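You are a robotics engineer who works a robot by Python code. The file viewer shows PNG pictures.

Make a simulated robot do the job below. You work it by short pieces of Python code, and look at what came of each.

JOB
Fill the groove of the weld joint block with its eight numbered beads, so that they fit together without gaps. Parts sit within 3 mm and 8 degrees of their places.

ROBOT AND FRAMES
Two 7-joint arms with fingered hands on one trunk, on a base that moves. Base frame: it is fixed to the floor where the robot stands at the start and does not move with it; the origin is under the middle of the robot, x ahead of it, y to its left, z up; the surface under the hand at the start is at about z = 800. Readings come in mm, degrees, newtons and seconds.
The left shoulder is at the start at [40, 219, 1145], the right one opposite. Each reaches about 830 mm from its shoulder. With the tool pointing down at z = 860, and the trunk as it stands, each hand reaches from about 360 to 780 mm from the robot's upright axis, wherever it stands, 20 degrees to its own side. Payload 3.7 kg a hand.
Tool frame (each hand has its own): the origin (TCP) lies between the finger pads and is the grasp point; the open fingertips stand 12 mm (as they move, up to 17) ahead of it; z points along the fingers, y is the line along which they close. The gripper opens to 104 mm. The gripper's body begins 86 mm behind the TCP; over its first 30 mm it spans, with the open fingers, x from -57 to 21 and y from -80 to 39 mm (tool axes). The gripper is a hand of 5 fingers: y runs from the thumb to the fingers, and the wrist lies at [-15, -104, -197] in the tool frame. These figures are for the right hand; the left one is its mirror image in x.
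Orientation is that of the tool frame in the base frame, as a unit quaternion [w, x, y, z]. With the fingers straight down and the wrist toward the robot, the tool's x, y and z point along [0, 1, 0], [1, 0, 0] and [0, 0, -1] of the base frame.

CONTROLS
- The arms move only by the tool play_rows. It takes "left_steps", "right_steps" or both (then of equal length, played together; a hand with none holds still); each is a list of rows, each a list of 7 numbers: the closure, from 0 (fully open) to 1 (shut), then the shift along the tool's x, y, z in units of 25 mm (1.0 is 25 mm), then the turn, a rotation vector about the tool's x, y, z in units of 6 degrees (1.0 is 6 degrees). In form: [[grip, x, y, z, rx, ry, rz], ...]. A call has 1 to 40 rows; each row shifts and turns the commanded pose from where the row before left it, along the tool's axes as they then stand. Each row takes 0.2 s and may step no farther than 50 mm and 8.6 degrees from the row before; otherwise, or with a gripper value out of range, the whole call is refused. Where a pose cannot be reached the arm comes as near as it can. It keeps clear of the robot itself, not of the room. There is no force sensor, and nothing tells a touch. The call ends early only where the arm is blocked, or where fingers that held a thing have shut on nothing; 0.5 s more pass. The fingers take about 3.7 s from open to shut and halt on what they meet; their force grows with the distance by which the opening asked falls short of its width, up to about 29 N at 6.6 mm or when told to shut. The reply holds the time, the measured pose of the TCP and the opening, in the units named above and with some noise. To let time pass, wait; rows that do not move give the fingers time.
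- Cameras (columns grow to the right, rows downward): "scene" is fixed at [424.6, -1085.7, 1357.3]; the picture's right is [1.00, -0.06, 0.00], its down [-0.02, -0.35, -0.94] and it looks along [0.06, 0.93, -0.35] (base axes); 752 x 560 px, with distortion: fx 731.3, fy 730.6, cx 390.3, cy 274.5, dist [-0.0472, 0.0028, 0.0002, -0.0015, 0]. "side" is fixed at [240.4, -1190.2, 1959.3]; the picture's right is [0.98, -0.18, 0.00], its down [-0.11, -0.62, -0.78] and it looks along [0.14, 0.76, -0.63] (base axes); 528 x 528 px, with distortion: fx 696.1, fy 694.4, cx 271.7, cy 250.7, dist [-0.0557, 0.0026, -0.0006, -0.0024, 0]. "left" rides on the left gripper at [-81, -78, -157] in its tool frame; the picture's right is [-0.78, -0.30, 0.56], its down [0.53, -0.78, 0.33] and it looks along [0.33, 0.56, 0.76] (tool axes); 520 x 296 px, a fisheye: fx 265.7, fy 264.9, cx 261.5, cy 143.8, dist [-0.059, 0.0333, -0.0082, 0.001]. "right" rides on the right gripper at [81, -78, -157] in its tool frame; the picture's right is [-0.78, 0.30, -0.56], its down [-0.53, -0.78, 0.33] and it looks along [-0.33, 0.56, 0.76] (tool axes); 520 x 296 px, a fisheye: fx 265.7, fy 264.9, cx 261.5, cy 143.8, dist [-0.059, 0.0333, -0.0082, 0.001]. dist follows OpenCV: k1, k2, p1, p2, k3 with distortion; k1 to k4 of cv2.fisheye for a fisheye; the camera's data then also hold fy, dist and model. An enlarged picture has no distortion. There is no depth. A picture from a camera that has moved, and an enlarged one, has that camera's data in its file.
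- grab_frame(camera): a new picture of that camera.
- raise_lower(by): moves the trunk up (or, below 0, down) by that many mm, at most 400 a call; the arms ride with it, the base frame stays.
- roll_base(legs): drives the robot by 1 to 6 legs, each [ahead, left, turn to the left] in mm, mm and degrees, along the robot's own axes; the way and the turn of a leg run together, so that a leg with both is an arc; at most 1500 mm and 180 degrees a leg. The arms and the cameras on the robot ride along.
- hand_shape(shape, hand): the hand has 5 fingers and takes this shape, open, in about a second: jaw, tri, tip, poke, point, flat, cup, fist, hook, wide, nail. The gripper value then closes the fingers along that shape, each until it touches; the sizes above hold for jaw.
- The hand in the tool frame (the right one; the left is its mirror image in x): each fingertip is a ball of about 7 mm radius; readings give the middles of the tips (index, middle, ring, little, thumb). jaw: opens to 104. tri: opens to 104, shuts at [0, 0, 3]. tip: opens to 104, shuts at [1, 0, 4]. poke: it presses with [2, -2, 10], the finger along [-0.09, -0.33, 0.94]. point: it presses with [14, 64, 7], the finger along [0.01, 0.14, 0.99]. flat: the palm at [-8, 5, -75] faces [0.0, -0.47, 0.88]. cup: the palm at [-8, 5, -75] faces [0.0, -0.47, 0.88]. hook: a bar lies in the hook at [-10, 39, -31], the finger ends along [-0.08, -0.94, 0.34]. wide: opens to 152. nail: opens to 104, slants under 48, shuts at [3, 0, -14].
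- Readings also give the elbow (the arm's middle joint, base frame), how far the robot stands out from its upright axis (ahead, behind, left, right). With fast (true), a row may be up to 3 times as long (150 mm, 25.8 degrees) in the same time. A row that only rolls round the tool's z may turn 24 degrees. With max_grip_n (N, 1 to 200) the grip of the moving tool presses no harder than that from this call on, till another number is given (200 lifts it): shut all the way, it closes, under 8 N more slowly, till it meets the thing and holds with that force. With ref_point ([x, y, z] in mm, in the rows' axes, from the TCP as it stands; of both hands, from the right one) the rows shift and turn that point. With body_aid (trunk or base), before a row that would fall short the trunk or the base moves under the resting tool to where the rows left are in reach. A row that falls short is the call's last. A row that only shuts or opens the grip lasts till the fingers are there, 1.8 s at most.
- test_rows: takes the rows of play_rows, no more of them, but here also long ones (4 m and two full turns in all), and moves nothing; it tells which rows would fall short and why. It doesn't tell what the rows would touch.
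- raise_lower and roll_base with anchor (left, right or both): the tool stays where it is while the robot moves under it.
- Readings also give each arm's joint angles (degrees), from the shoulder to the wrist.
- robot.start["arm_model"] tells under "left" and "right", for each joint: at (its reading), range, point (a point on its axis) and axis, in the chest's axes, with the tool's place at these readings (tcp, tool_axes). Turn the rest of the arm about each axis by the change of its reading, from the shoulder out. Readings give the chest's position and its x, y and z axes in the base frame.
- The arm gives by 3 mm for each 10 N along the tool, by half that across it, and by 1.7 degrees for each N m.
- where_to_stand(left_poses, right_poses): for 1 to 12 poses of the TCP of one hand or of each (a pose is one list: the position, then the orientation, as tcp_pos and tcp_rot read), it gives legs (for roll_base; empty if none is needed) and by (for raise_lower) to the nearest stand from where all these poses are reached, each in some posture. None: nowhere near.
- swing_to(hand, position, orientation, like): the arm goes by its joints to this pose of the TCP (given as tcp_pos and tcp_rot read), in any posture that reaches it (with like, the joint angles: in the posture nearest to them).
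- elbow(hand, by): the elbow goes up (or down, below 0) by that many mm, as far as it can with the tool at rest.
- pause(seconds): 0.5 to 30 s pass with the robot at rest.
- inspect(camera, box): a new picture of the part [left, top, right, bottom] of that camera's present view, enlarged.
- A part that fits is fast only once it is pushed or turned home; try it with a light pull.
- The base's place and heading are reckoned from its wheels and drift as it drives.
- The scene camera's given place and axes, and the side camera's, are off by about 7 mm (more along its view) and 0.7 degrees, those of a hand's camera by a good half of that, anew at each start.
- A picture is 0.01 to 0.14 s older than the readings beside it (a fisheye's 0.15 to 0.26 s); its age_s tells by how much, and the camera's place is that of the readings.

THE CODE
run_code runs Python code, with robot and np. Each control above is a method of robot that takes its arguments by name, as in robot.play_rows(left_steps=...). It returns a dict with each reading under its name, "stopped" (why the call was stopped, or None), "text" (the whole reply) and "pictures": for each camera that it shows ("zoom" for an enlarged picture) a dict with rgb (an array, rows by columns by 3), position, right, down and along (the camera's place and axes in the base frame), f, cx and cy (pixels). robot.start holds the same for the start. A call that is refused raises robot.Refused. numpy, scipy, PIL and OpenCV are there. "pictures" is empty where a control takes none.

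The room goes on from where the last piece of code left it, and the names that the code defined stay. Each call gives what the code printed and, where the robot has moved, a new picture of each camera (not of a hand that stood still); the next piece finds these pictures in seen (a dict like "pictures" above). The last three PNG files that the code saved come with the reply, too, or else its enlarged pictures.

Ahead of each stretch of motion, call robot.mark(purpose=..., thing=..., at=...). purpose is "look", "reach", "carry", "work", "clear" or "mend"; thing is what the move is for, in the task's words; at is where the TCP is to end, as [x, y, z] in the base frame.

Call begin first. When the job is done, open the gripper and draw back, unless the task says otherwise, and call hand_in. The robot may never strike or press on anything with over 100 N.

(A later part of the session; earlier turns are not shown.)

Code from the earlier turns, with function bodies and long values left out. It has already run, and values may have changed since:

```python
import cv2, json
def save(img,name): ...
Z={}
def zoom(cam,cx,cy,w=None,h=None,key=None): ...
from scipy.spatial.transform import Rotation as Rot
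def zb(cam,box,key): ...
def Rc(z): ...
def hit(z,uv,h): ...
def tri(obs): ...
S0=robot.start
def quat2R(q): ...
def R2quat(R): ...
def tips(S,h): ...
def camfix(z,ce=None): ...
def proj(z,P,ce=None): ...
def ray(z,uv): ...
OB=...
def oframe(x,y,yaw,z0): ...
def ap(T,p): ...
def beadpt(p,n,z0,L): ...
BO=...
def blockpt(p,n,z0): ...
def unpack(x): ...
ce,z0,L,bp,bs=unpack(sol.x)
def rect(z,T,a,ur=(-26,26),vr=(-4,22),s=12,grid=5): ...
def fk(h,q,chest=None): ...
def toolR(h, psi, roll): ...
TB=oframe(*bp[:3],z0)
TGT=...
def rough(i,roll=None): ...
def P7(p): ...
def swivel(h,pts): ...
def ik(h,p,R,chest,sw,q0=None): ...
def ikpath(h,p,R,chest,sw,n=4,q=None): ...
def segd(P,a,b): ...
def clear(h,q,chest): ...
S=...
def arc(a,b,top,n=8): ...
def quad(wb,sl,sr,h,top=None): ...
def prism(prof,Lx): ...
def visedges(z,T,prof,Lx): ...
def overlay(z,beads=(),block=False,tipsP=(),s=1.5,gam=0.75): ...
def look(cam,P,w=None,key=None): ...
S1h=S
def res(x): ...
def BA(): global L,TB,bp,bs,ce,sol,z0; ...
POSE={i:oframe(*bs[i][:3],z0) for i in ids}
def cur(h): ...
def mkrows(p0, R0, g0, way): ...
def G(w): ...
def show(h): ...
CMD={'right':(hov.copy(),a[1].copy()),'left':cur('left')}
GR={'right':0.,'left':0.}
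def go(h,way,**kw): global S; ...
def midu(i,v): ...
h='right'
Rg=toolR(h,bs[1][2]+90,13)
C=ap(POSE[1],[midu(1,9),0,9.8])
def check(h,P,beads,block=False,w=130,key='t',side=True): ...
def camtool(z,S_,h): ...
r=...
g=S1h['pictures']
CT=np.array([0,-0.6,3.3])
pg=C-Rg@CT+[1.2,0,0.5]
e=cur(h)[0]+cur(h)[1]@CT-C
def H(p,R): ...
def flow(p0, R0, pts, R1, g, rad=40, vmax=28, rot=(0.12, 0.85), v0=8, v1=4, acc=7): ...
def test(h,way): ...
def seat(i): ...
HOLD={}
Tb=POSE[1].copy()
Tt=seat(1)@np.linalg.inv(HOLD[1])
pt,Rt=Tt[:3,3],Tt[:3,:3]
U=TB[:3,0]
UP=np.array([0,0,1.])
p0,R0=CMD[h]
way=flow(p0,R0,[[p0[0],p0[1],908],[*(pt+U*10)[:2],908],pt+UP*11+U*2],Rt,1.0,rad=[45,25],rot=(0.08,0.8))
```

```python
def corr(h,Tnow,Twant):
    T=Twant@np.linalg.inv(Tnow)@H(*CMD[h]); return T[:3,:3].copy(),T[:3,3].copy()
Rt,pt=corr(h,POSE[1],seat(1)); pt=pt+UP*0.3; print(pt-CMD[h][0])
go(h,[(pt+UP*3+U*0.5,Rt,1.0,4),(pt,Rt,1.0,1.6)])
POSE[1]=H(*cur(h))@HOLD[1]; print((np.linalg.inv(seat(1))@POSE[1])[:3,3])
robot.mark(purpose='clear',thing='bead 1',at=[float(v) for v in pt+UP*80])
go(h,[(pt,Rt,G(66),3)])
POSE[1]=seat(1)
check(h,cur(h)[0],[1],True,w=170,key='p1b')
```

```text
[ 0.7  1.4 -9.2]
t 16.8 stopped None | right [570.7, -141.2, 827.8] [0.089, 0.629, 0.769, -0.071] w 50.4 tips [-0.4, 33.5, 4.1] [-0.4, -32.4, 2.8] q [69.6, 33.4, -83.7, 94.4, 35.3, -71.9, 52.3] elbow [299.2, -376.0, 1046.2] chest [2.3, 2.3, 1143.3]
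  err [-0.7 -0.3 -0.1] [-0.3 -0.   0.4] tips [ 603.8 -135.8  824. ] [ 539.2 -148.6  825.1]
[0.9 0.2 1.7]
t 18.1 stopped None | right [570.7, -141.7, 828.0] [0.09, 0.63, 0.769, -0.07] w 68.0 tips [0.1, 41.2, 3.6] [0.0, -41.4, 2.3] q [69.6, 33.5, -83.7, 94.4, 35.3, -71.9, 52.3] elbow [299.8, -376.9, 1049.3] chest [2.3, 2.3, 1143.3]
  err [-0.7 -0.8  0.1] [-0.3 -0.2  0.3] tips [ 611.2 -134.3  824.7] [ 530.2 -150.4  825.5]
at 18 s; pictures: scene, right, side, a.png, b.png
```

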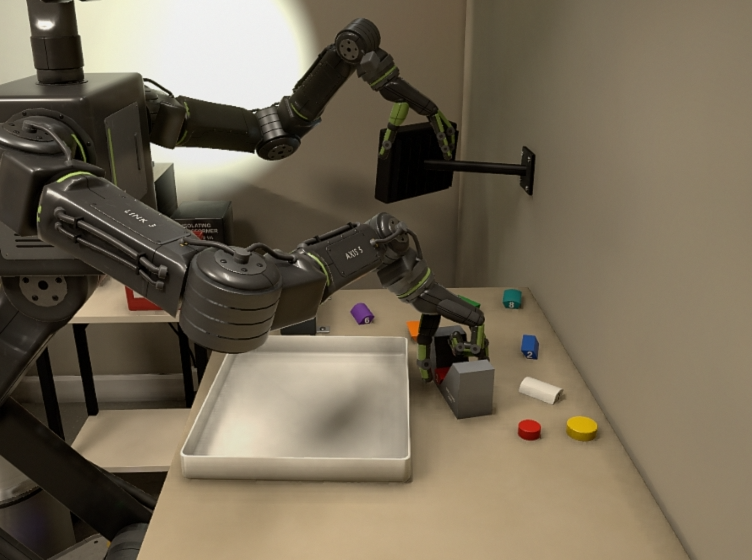

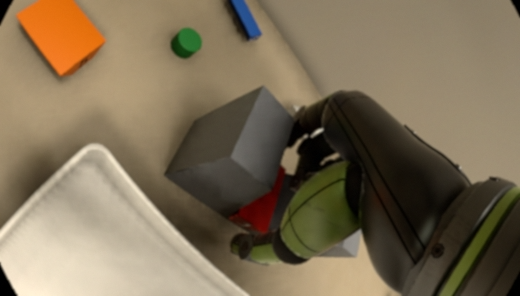

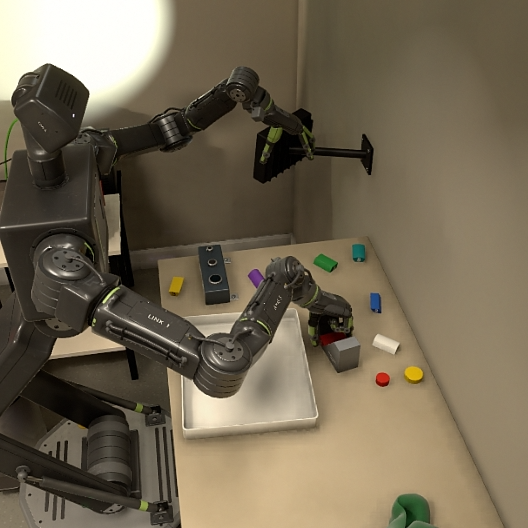

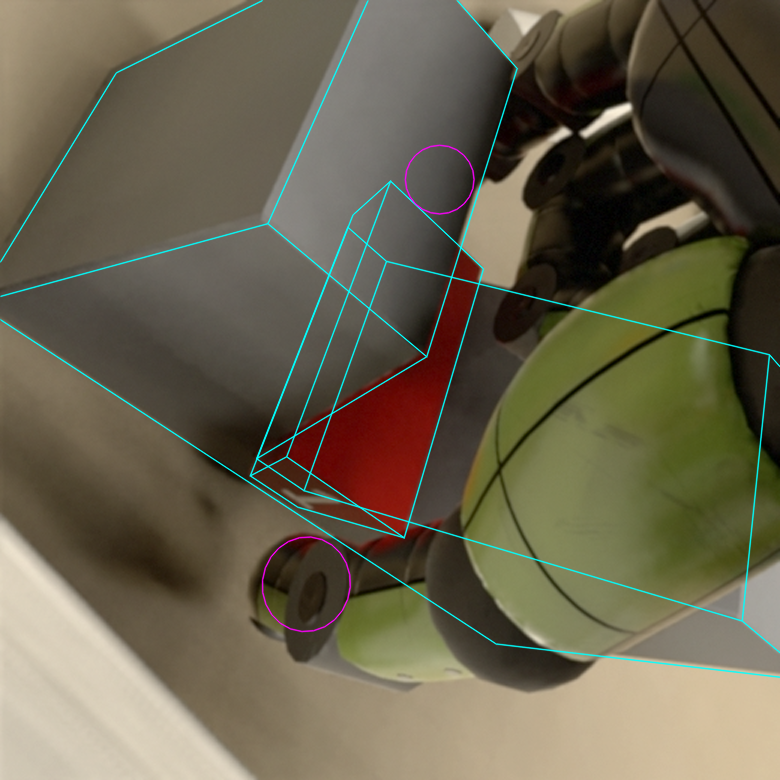

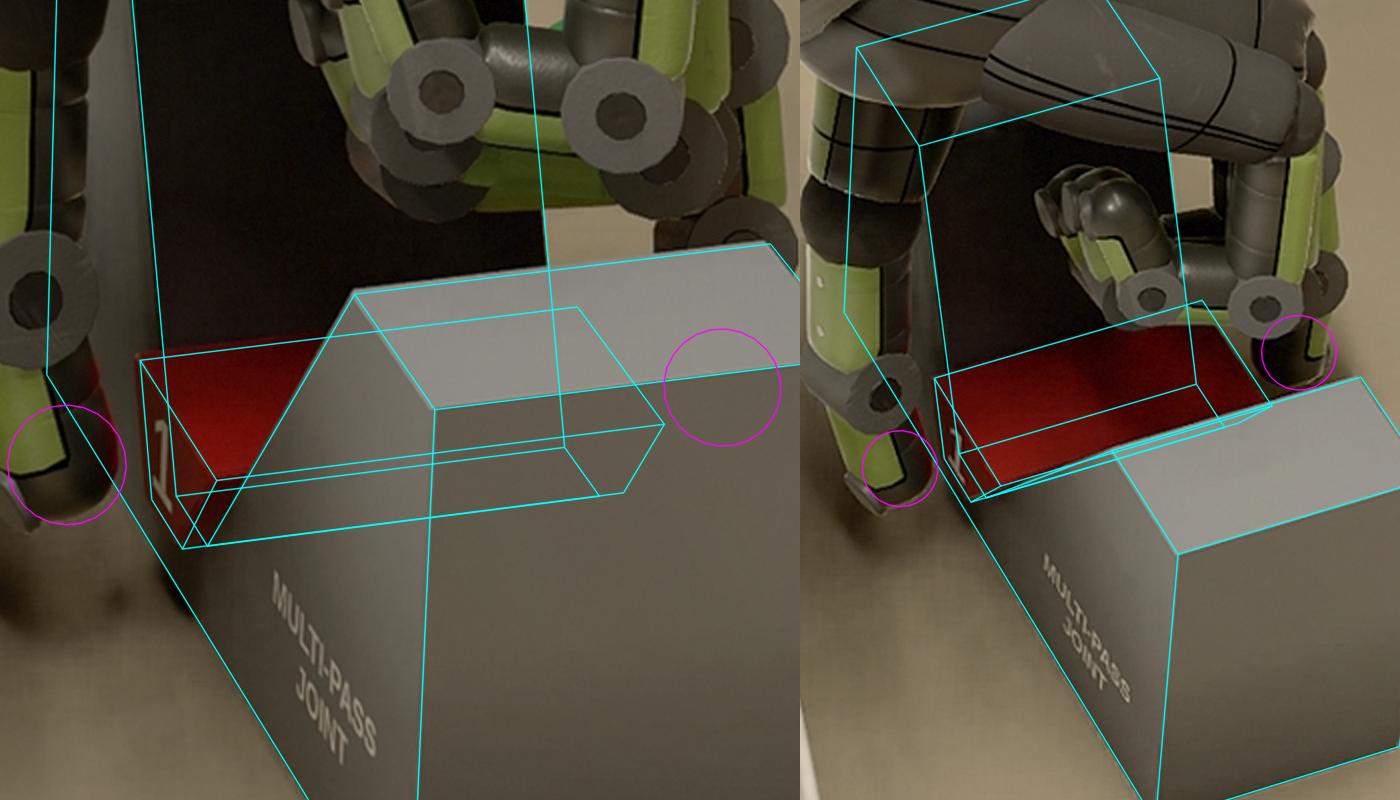

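```python
print(S['right_fingertips'])
def grasp_pose(i,h,roll,v=9.3):
    Rg=toolR(h,np.degrees(np.arctan2(POSE[i][1,1],POSE[i][0,1]))-180*TGT[i][2],roll); C=ap(POSE[i],[midu(i,v-1),0,v]); return C,C-Rg@CT,Rg
CT=np.array([0,0,3.5])
C,pg,Rg=grasp_pose(3,h,2)
p0,R0=CMD[h]
way=flow(p0,R0,[[*(p0+U*4)[:2],905],[pg[0],pg[1],895],pg+UP*16],Rg,G(68),rad=[22,30],rot=(0.15,0.85))
ok=test(h,way)
q,e,pts=ikpath(h,pg,Rg,S['chest position'],80,q=S['right_joint angles']); print(q,pts[3],pts[5],pg+Rg@[81,-78,-157])
ok=ok and test(h,way+[(pg,Rg,G(68),20)])
if ok:
    robot.mark(purpose='reach',thing='bead 3',at=[float(v) for v in pg])
    go(h,way+[way[-1]])
    check(h,C+UP*10,[3],w=150,key='h3')
```

```text
[[0.1, 41.2, 3.6], [-9.0, -4.0, -47.8], [-25.0, -6.3, -56.9], [-36.3, -7.7, -62.4], [0.0, -41.4, 2.3]]
22 rows: every row is in reach
[  69.1   10.2 -102.6  124.4   35.1  -64.3   50. ] [ 333.2 -254.  1027.6] [ 217.8   15.4 1012.5] [135.1  68.3 969. ]
23 rows: every row is in reach
t 22.9 stopped None | right [240.7, 118.7, 829.6] [0.018, 0.147, 0.989, -0.003] w 68.0 tips [0.1, 41.2, 3.6] [0.0, -41.4, 2.3] q [63.7, 10.6, -95.3, 125.7, 36.4, -70.7, 43.9] elbow [322.3, -259.2, 1002.6] chest [3.6, 2.2, 1142.9]
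  err [ 0.2  1.  -1.3] [-0.1 -0.1  0. ] tips [252.7 158.1 826. ] [228.7  79.1 827.3]
at 23 s; pictures: scene, right, side, a.png, b.png
```

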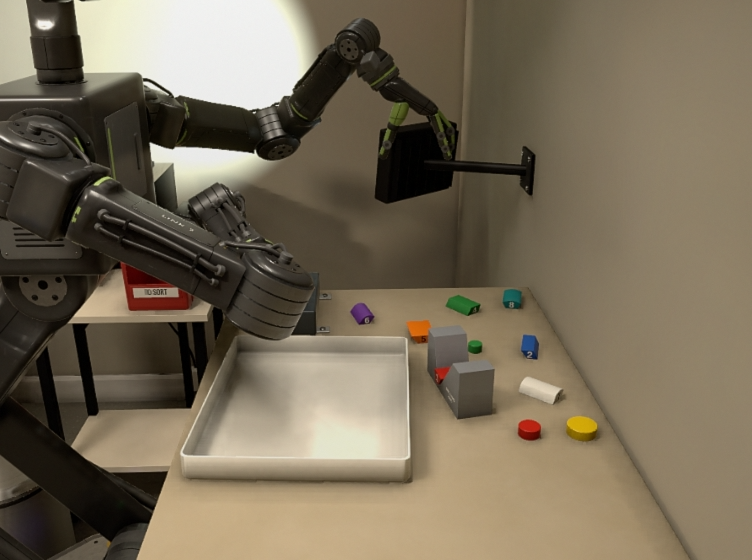

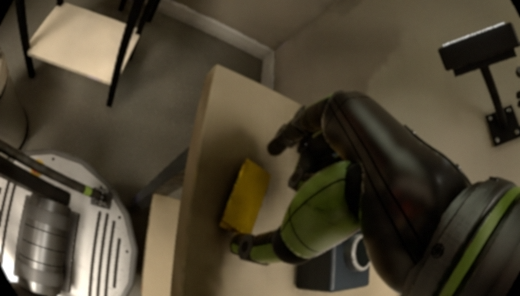

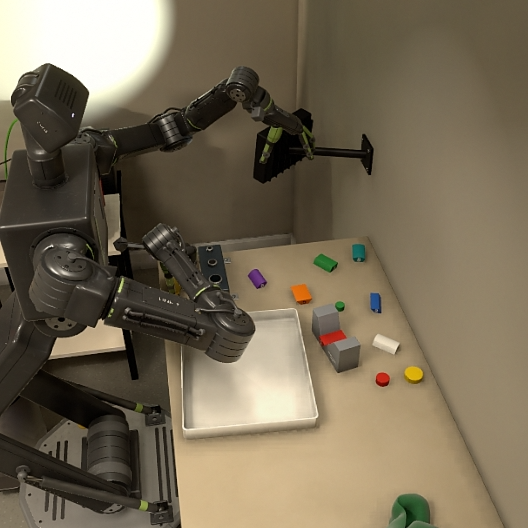

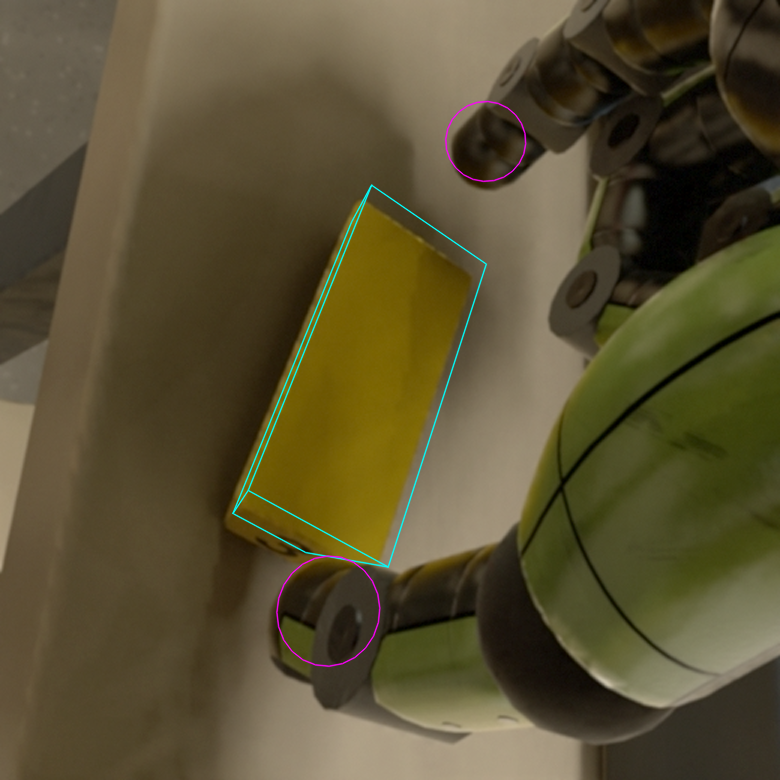

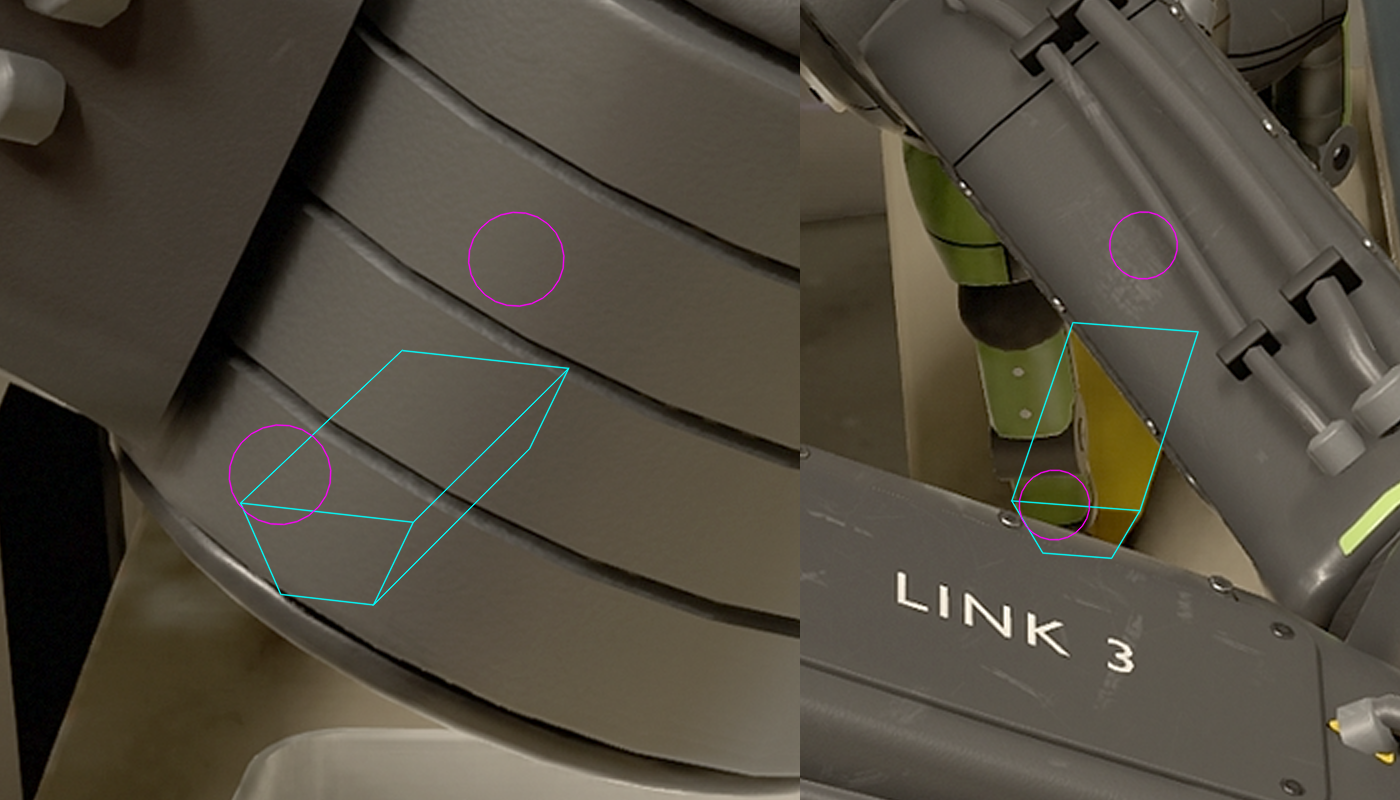

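```python
S3h=S
g=robot.grab_frame(camera='right')['pictures']['right']; g['cam']='right'; Z['rU0']=g
def fray(z,uv):
    o,R=camfix(z); x=(uv[0]-z['cx'])/z['f'];y=(uv[1]-z['cy'])/z['fy']; td=np.hypot(x,y); th=td; k=z['dist']
    for _ in range(20): th=td/(1+k[0]*th**2+k[1]*th**4+k[2]*th**6+k[3]*th**8)
    return o,np.array([np.sin(th)*x/td,np.sin(th)*y/td,np.cos(th)])@R
def virt(z,along,up,f=400,W=900,Hh=900,gam=.6):
    o,_=camfix(z); a=np.array(along,float);a/=np.linalg.norm(a); r=np.cross(a,up);r/=np.linalg.norm(r); d=np.cross(a,r)
    X,Y=np.meshgrid(np.arange(W)-W/2,np.arange(Hh)-Hh/2); P=o+(a*f+X[...,None]*r+Y[...,None]*d).reshape(-1,3)
    uv=proj(z,P).reshape(Hh,W,2).astype(np.float32)
    im=cv2.remap(np.ascontiguousarray(z['rgb']),uv[...,0],uv[...,1],cv2.INTER_CUBIC); return (255*(im/255.)**gam).astype(np.uint8)
save(virt(g,[0,0,-1],[0,1,0],f=700),'a.png'); print(camfix(g)[0])
z=zb('right',[80,130,246,296],'rU'); save(overlay(z,s=1.8,gam=.6),'b.png')
save(overlay(look('scene',seat(1)[:3,3]+[0,0,20]),[1],True,s=1.6),'c.png')
```

```text
[136.5  67.2 980.4]
at 23 s; pictures: a.png, b.png, c.png
```

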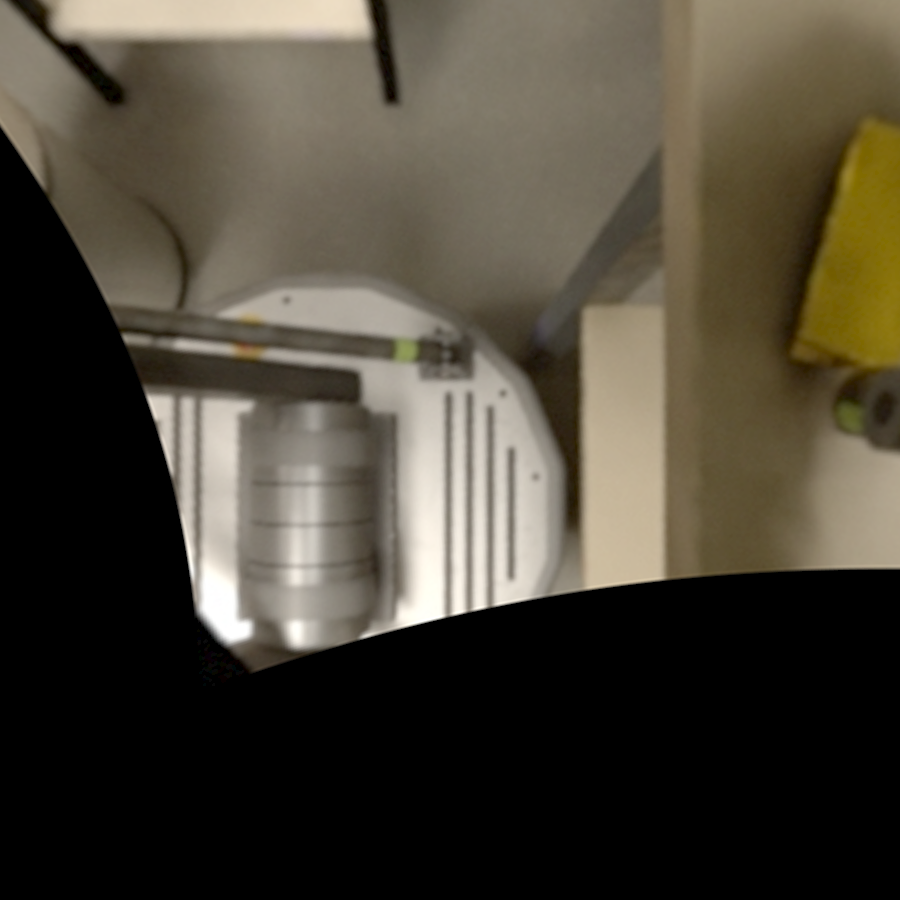

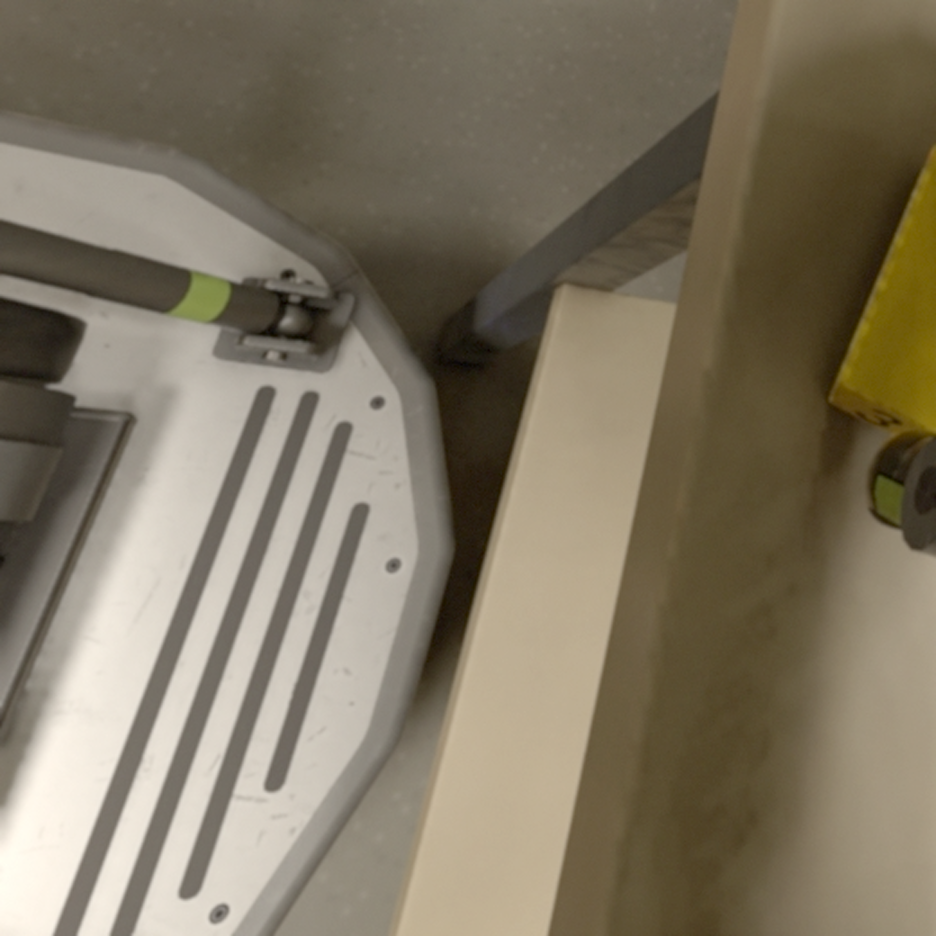

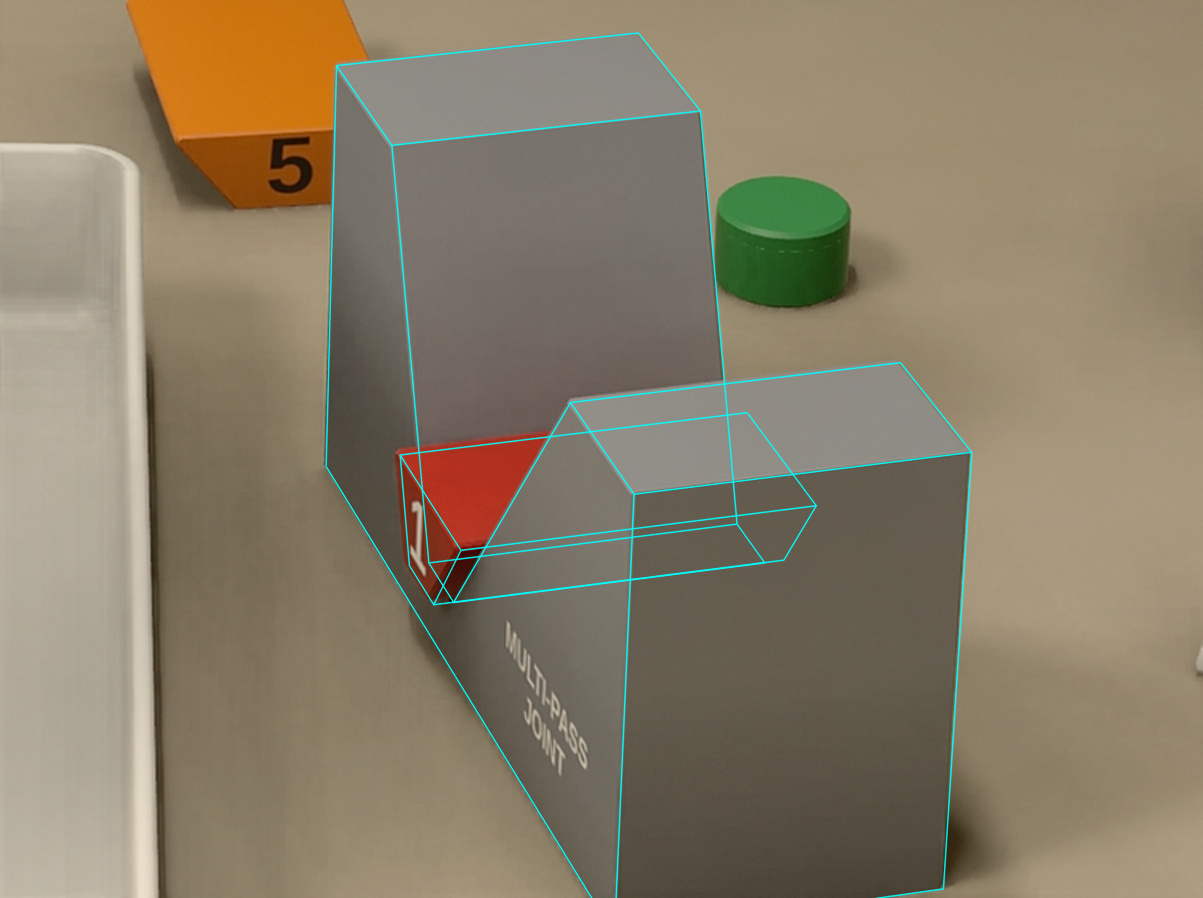

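```python
z=zb('right',[120,165,180,225],'rU2'); save(overlay(z,s=1.6,gam=.45),'a.png')
for zz in (150,200,250,300,400): print(zz,hit(Z['rU'],np.array([560,285])/1.8,zz),hit(Z['rU'],np.array([395,930])/1.8,zz))
for uv in [(442,358),(478,366),(495,350),(476,295)]: print(uv,hit(Z['rU'],np.array(uv)/1.8,0))
for zz in (200,240): print([ (hit(Z['rU'],np.array(uv)/1.8,zz)[:2]) for uv in [(175,152),(350,255),(435,385),(454,552),(388,757),(278,930)]])
print([hit(Z['rU'],np.array([292,318])/1.8,zz) for zz in (240,260,280)])
for uv in [(110,105),(30,75),(25,130),(5,148)]:
    o,d=fray(g,uv); print(uv,o-d*o[2]/d[2])
```

```text
150 [298.3 235.  150. ] [ 298.2 -164.1  150. ]
200 [288.5 224.9 200. ] [ 288.5 -150.1  200. ]
250 [278.8 214.8 250. ] [ 278.7 -136.2  250. ]
300 [269.1 204.7 300. ] [ 269.  -122.3  300. ]
400 [249.6 184.5 400. ] [249.5 -94.4 400. ]
(442, 358) [249.1 186.9   0. ]
(478, 366) [278.4 184.6   0. ]
(495, 350) [288.2 199.8   0. ]
(476, 295) [260.9 243.3   0. ]
[array([ 44.5, 261.7]), array([154.3, 218.8]), array([226.8, 144.8]), array([265.9,  45.4]), array([260.2, -65.7]), array([ 229.2, -143.9])]
[array([ 49.2, 251.8]), array([153.3, 211. ]), array([222.1, 140.9]), array([259.3,  46.5]), array([253.8, -58.9]), array([ 224.5, -133. ])]
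[array([135.5, 168.1, 240. ]), array([135.5, 165.4, 260. ]), array([135.5, 162.7, 280. ])]
(110, 105) [ 60.5 558.    0. ]
(30, 75) [-339.9  560.4    0. ]
(25, 130) [-247.5  341.    -0. ]
(5, 148) [-305.2  249.1    0. ]
at 23 s; pictures: a.png
```

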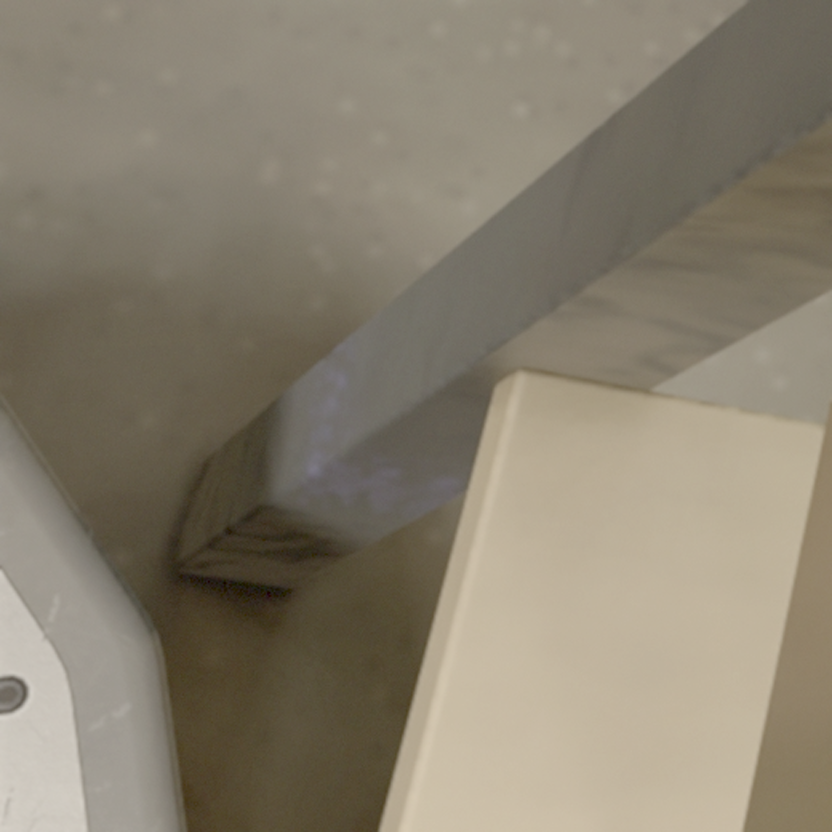

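```python
del OB[1]['r1h'],OB[6]['r6h']
f15=lambda uv,s=1.5:((uv[0]+.5)/s-.5,(uv[1]+.5)/s-.5)
Z['p1_h']=Z['p1H'];Z['p1b_h']=Z['p1bH'];Z['h3_h']=Z['h3H']
BO+=[('p1_h',n,f15(uv)) for n,uv in {'ft-':(221,222),'fi-':(383,354),'fi+':(480,77),'fb+':(93,78),'ni-':(701,612),'nt-':(774,669)}.items()]
BO+=[('p1b_h',n,f15(uv)) for n,uv in {'ft-':(262,216),'fi-':(425,354),'fi+':(518,68),'fb+':(113,68)}.items()]
OB[3]['h3_h']={n:f15(uv) for n,uv in dict(bTL=(361,199),bTR=(472,279),fBL=(225,525)).items()}
BA()
for i in range(2,9): POSE[i]=oframe(*bs[i][:3],z0)
POSE[1]=seat(1)
save(overlay(Z['h3H'],[3],tipsP=tips(S,h)[[0,4]]),'a.png')
```

```text
{'scene': array([-4.67,  3.43, 32.38,  0.8 ,  0.12,  0.41]), 'side': array([ 0.76,  4.13,  8.65, -0.24, -0.04, -0.06]), 'left': array([ 2.42, -0.98,  4.48,  0.27,  0.08,  0.34]), 'right': array([ 0.06,  4.51,  1.8 , -0.55,  0.23, -0.12])}
802.4629990155519
55.388902799632966
[ 573.09 -150.91  -78.95  138.56   70.24   49.23  -16.96   -4.88   11.6   -40.48   42.46]
[array([516.43, 145.56,  16.84]), array([711.38, -32.7 , -16.01]), array([240.27, 115.27, -16.87]), array([621.77, 135.79,  37.3 ]), array([537.66,  31.14,   4.2 ]), array([437.62, 107.12,  15.21]), array([ 687.93, -167.34,   46.88]), array([719.29, 160.85, -14.74])]
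0.645460551055275 3.238304517668176
at 23 s; pictures: a.png
```

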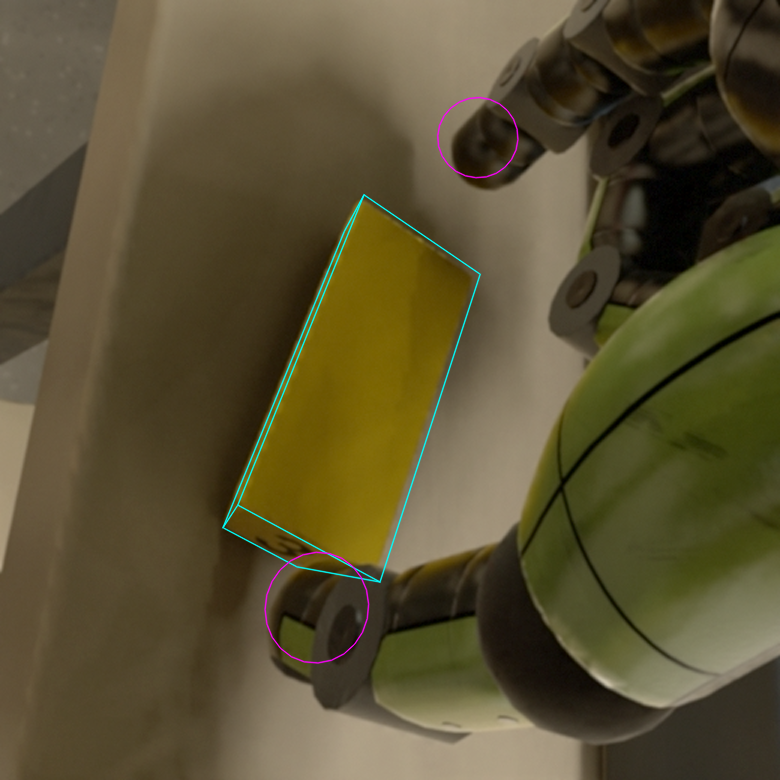

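```python
def pick(i,h,roll,v=9.3,w=68):
    C,pg,Rg=grasp_pose(i,h,roll,v)
    Rt,pt=corr(h,H(*cur(h)),H(pg,Rg)); pt=pt
    go(h,[(pt+UP*3,Rt,G(w),7),(pt,Rt,G(w),3.1)])
    e=POSE[i][:3,:3].T@(cur(h)[0]+cur(h)[1]@CT-C); print('contact err (u,a,v)',e)
    if abs(e[0])>2.5 or abs(e[1])>3 or e[2]>1.3: print('not closing'); return False
    go(h,[(pt,Rt,1.0,3)],max_grip_n=10)
    Hd=np.linalg.inv(H(*cur(h)))@POSE[i]; print('bead in tool',Hd[:3,3]); Hd[1,3]=YH[h]; HOLD[i]=Hd
    POSE[i]=H(*cur(h))@HOLD[i]; return True
print(HOLD[1][:3,3]); YH={'right':0.2,'left':0.2}
if pick(3,'right',2):
    check(h,cur(h)[0],[3],w=130,key='g3')
    robot.mark(purpose='reach',thing='bead 2',at=[706,-31,815])
    S=robot.hand_shape(shape='tip',hand='left'); show('left')
```

```text
[ 4.   0.3 11.8]
t 23.8 stopped None | right [240.2, 114.6, 817.9] [0.018, 0.147, 0.989, -0.003] w 68.0 tips [0.1, 41.2, 3.6] [0.0, -41.4, 2.3] q [62.8, 11.4, -97.4, 125.2, 34.3, -68.9, 44.2] elbow [318.7, -263.4, 998.4] chest [2.3, 0.7, 1144.0]
  err [-0.3  0.5  1.4] [-0.1 -0.2  0. ] tips [252.2 154.  814.3] [228.2  75.  815.6]
contact err (u,a,v) [-0.3 -0.7  2.6]
not closing
at 24 s; pictures: scene, right, side
```

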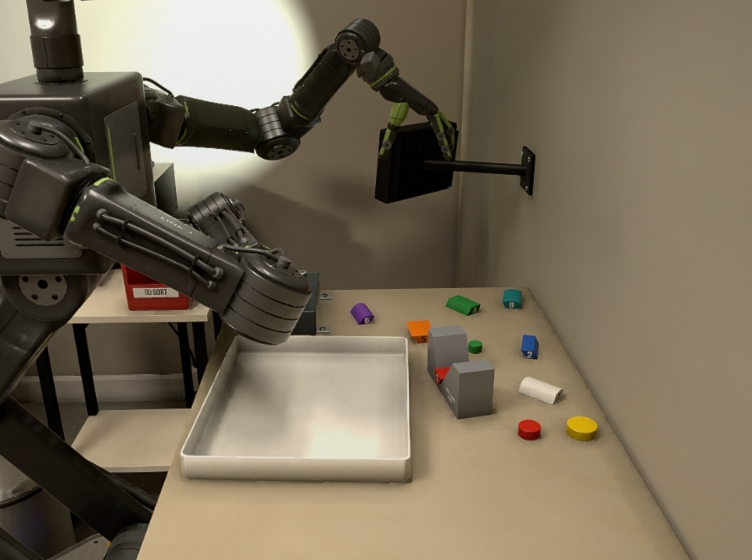

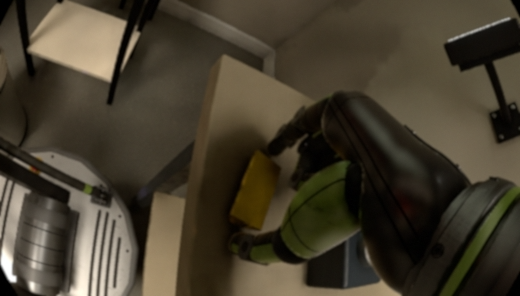

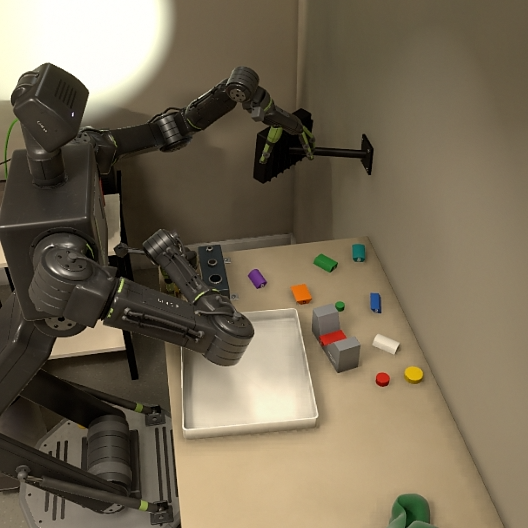

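```python
print(tips(S,h),S['chest axes'],S3h['chest axes'])
save(overlay(look('right',cur(h)[0]+[20,0,0],w=200),[3],tipsP=tips(S,h)[[0,4]],gam=.5),'a.png')
save(overlay(look('side',cur(h)[0]+[30,0,30]),[3],tipsP=tips(S,h),gam=.6,s=1.8),'b.png')
```

```text
[[252.2 154.  814.3]
 [246.  108.7 866. ]
 [260.9 100.7 874.1]
 [270.3  97.2 881. ]
 [228.2  75.  815.6]] [[1.0, 0.0, -0.002], [0.0, 1.0, -0.0014], [0.002, 0.0014, 1.0]] [[1.0, 0.0, -0.002], [0.0, 1.0, -0.0014], [0.002, 0.0014, 1.0]]
at 24 s; pictures: a.png, b.png
```

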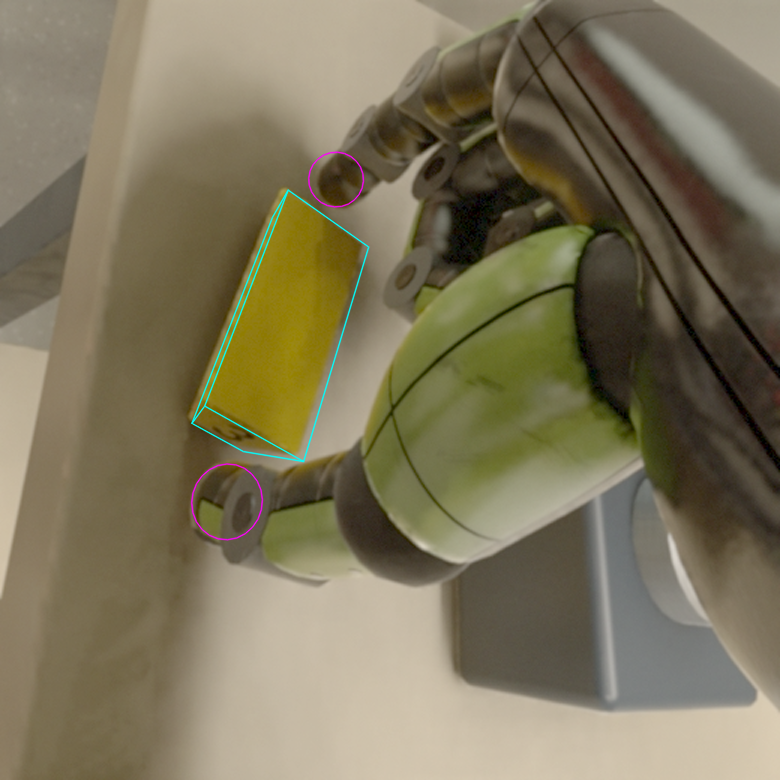

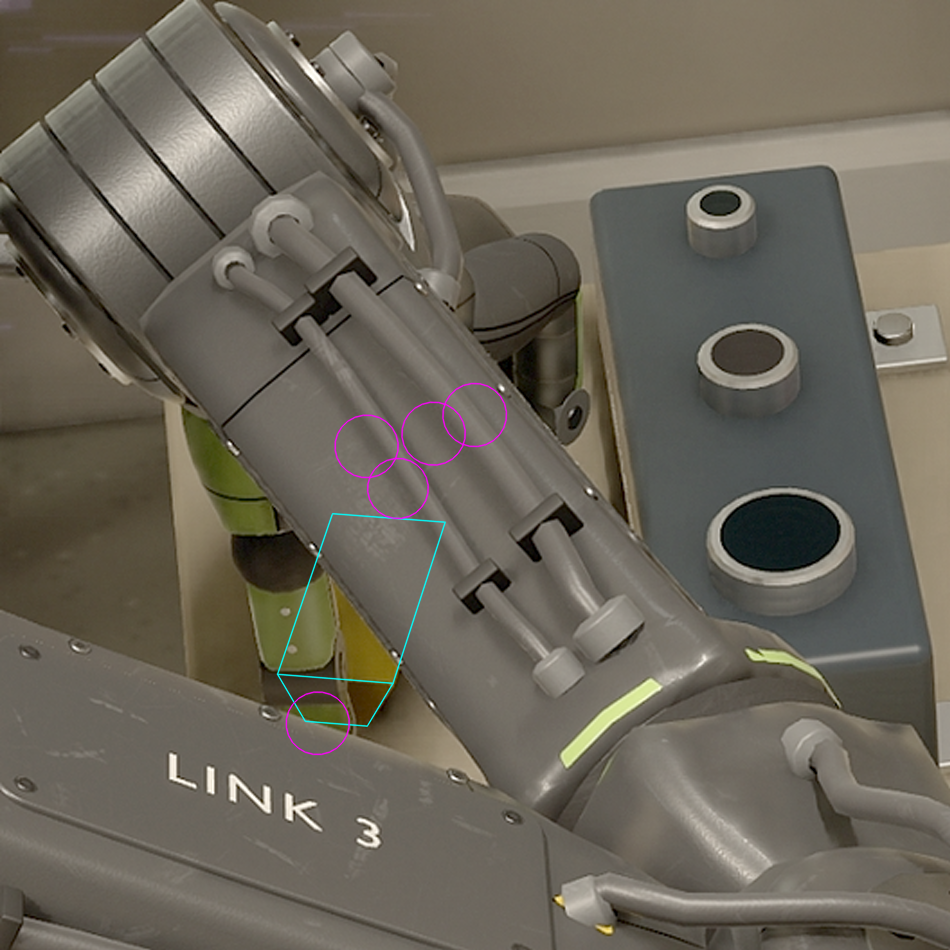

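```python
def grip(i,h,d=(0,0,0)):
    p,R=CMD[h]; p=p+np.array(d)
    go(h,([(p,R,GR[h],5)] if np.linalg.norm(d)>0 else [])+[(p,R,1.0,3)],max_grip_n=10)
    Hd=np.linalg.inv(H(*cur(h)))@POSE[i]; print('bead in tool',Hd[:3,3],'contact in bead',ap(np.linalg.inv(Hd),CT)); Hd[1,3]=YH[h]; HOLD[i]=Hd
    POSE[i]=H(*cur(h))@HOLD[i]
grip(3,h,(0.3,0.4,-2.8))
check(h,cur(h)[0],[3],w=130,key='g3')
robot.mark(purpose='reach',thing='bead 2',at=[706,-31,815])
S=robot.hand_shape(shape='tip',hand='left'); show('left'); show('right')
```

```text
t 25.5 stopped None | right [240.5, 115.0, 814.5] [0.018, 0.147, 0.989, -0.003] w 49.7 tips [-0.2, 30.4, 3.6] [-0.3, -34.7, 2.9] q [62.6, 11.6, -97.6, 124.8, 34.0, -68.4, 44.0] elbow [320.3, -263.4, 993.7] chest [2.4, 0.7, 1144.1]
  err [-0.3  0.5  0.8] [-0.1 -0.2  0. ] tips [249.7 144.  810.9] [230.8  81.7 811.6]
bead in tool [ 0.7  0.2 12. ] contact in bead [ 0.4 -0.2  8.5]
t 26.4 stopped None | left [544.5, 262.6, 1058.9] [0.0, 0.708, 0.706, -0.002] w 99.1 tips [0.0, 58.2, 3.1] [0.3, -58.9, 2.6] q [67.8, 42.6, -35.1, 101.5, 51.9, -102.1, 34.1] elbow [268.3, 424.5, 1069.2] chest [2.3, 0.7, 1144.1]
t 26.4 stopped None | right [240.4, 115.1, 814.5] [0.018, 0.147, 0.989, -0.003] w 49.7 tips [-0.2, 30.4, 3.6] [-0.3, -34.7, 2.9] q [62.5, 11.6, -97.6, 124.8, 34.0, -68.4, 44.0] elbow [320.3, -263.4, 993.7] chest [2.3, 0.7, 1144.1]
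at 26 s; pictures: scene, right, left, side, a.png, b.png
```

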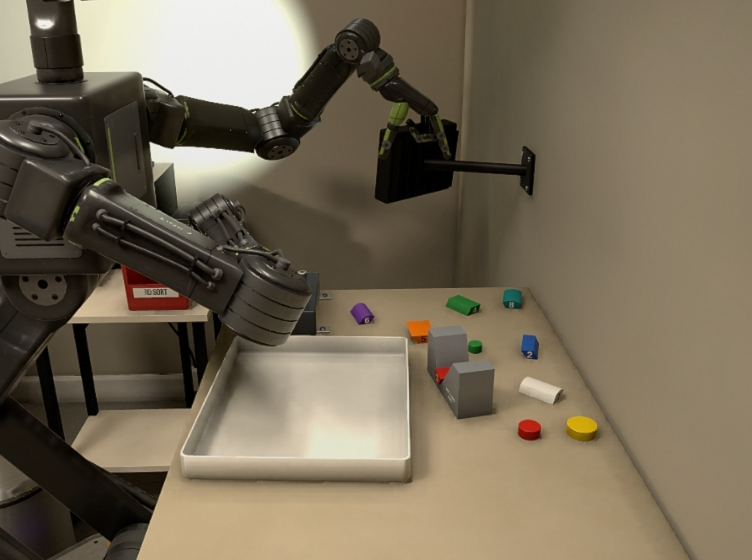

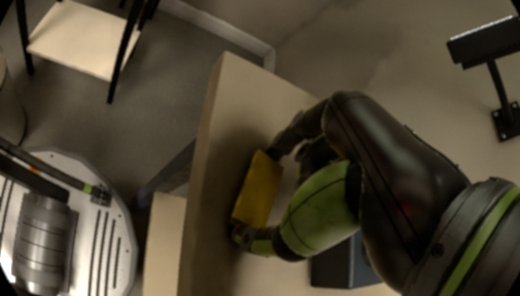

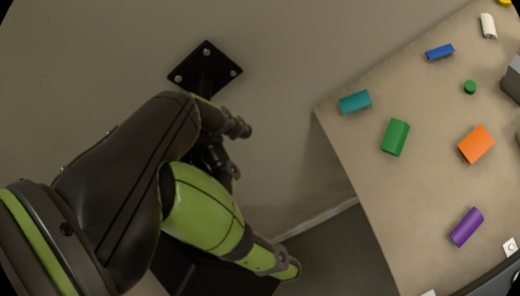

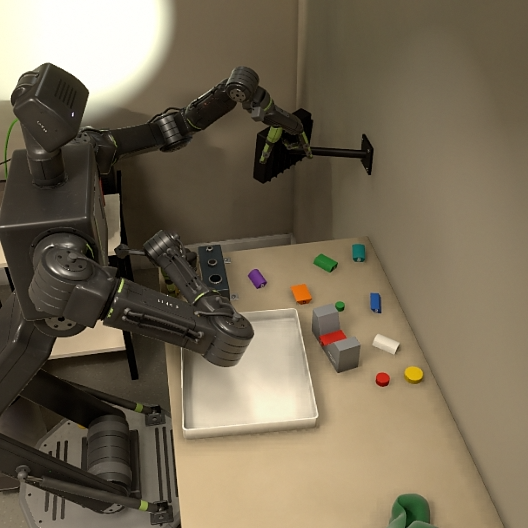

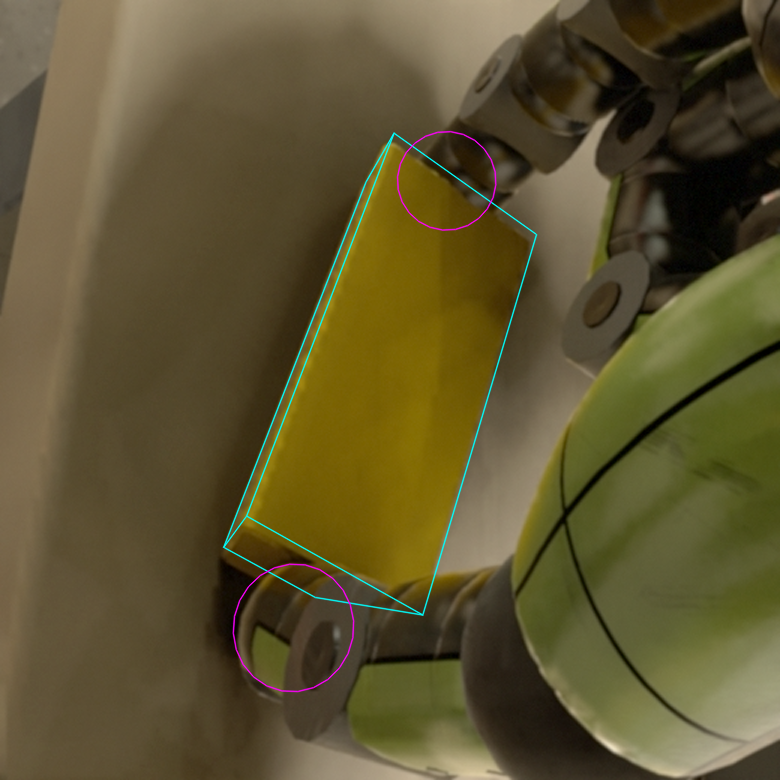

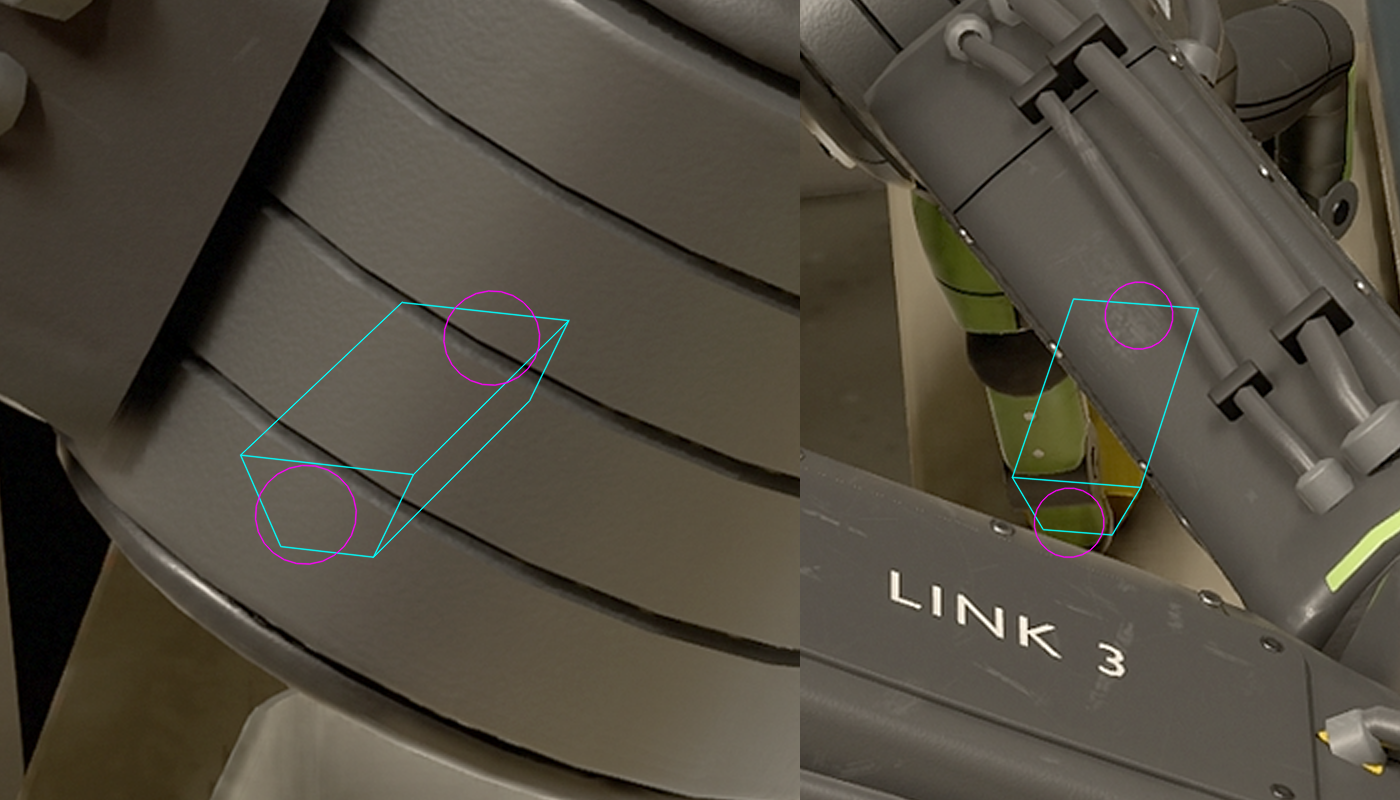

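```python
def ymid(h): f=S[h+'_fingertips']; return (f[0][1]+f[4][1])/2
HOLD[3][1,3]=-1.8
def resample(p0,R0,way,n):
    P=[p0]+[w[0] for w in way]; Rs=Rot.from_matrix([R0]+[w[1] for w in way])
    from scipy.spatial.transform import Slerp
    sl=Slerp(np.arange(len(P)),Rs); out=[]
    for t in np.linspace(0,len(way),n+1)[1:]:
        out.append((np.array([np.interp(t,np.arange(len(P)),np.array(P)[:,j]) for j in range(3)]),sl(t).as_matrix(),way[min(len(way)-1,int(np.ceil(t))-1)][2],45))
    return out
def both(wl,wr,play=True,**kw):
    global S
    rl,rr=mkrows(*CMD['left'],0,wl),mkrows(*CMD['right'],0,wr); n=max(len(rl),len(rr))
    rl+=[[wl[-1][2],0,0,0,0,0,0]]*(n-len(rl)); rr+=[[wr[-1][2],0,0,0,0,0,0]]*(n-len(rr))
    r=robot.test_rows(left_steps=rl,right_steps=rr); ok='every row is in reach' in r['text']; print(n,'rows',r['text'].split('\n')[0] if ok else r['text'])
    if not(ok and play): return ok
    S=robot.play_rows(left_steps=rl,right_steps=rr,**kw)
    if S['stopped']: print(S['text']); raise RuntimeError('stopped')
    for h,w in(('left',wl),('right',wr)):
        CMD[h]=(np.array(w[-1][0]),w[-1][1]); GR[h]=w[-1][2]; show(h); print('  err',cur(h)[0]-CMD[h][0])
    return True
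CMD['left']=cur('left')
p0,R0=CMD['right']
wr=flow(p0,R0,[[p0[0],p0[1],895],[345,-330,900]],toolR('right',11,2),1.0,rad=30,rot=(0.15,0.95))
wl=flow(*CMD['left'],[[560,105,945]],toolR('left',-106,28),G(68),rot=(0,1))
n=max(len(wl),len(wr)); wl=resample(*CMD['left'],wl,n); wr=resample(*CMD['right'],wr,n)
q=S['left_joint angles']
for w in wl[2::3]+wl[-1:]:
    q,e,pts=ik('left',w[0],w[1],S['chest position'],65,q); print(q,pts[3],clear('left',q,S['chest position']))
both(wl,wr,play=False)
```

```text
[ 74.7  49.8 -52.1 103.2  61.5 -85.5  31.2] [ 252.1  451.9 1099.8] ('palm/lamp', 57)
[ 70.9  49.7 -51.4 104.3  63.8 -77.6  16.8] [ 249.   451.7 1086.1] ('neck/lamp', 61)
[ 68.2  49.3 -51.3 103.5  68.6 -70.8   0. ] [ 247.6  450.2 1075.8] ('neck/lamp', 63)
[ 66.7  48.2 -51.8 101.1  75.4 -66.2 -18.8] [ 249.9  445.6 1068.2] ('neck/lamp', 62)
[ 66.2  46.  -53.1  97.3  83.2 -64.4 -38.8] [ 256.9  436.8 1062.6] ('wr/lamp', 47)
[ 66.5  42.5 -55.1  92.2  90.4 -65.4 -58.7] [ 269.1  422.2 1058.4] ('fore/lamp', 34)
[ 67.1  38.1 -57.4  86.9  94.7 -67.5 -74.3] [ 283.6  402.4 1054.2] ('fore/lamp', 29)
[ 67.1  37.4 -57.8  86.1  95.  -67.7 -76.2] [ 285.9  398.8 1053.3] ('fore/lamp', 30)
22 rows right hand would fall short: row 8, 9, 10, 11, 12, 13 (row 8: joint 4 at its end (1 is at the shoulder); short by 4.0 mm and 1.0 degrees; another posture of the arm reaches the last pose; with body_aid the robot looks for a place from which the rows are in reach)
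left fingertips at the last pose, as now bent (base frame): [[545.0, 48.0, 942.0], [549.0, 111.0, 987.0], [560.0, 112.0, 1002.0], [568.0, 111.0, 1011.0], [577.0, 161.0, 943.0]]
right fingertips at the last pose, as now bent (base frame): [[376.0, -324.0, 896.0], [344.0, -337.0, 958.0], [345.0, -353.0, 966.0], [346.0, -365.0, 971.0], [312.0, -336.0, 897.0]]
at 26 s; pictures: scene, side
```

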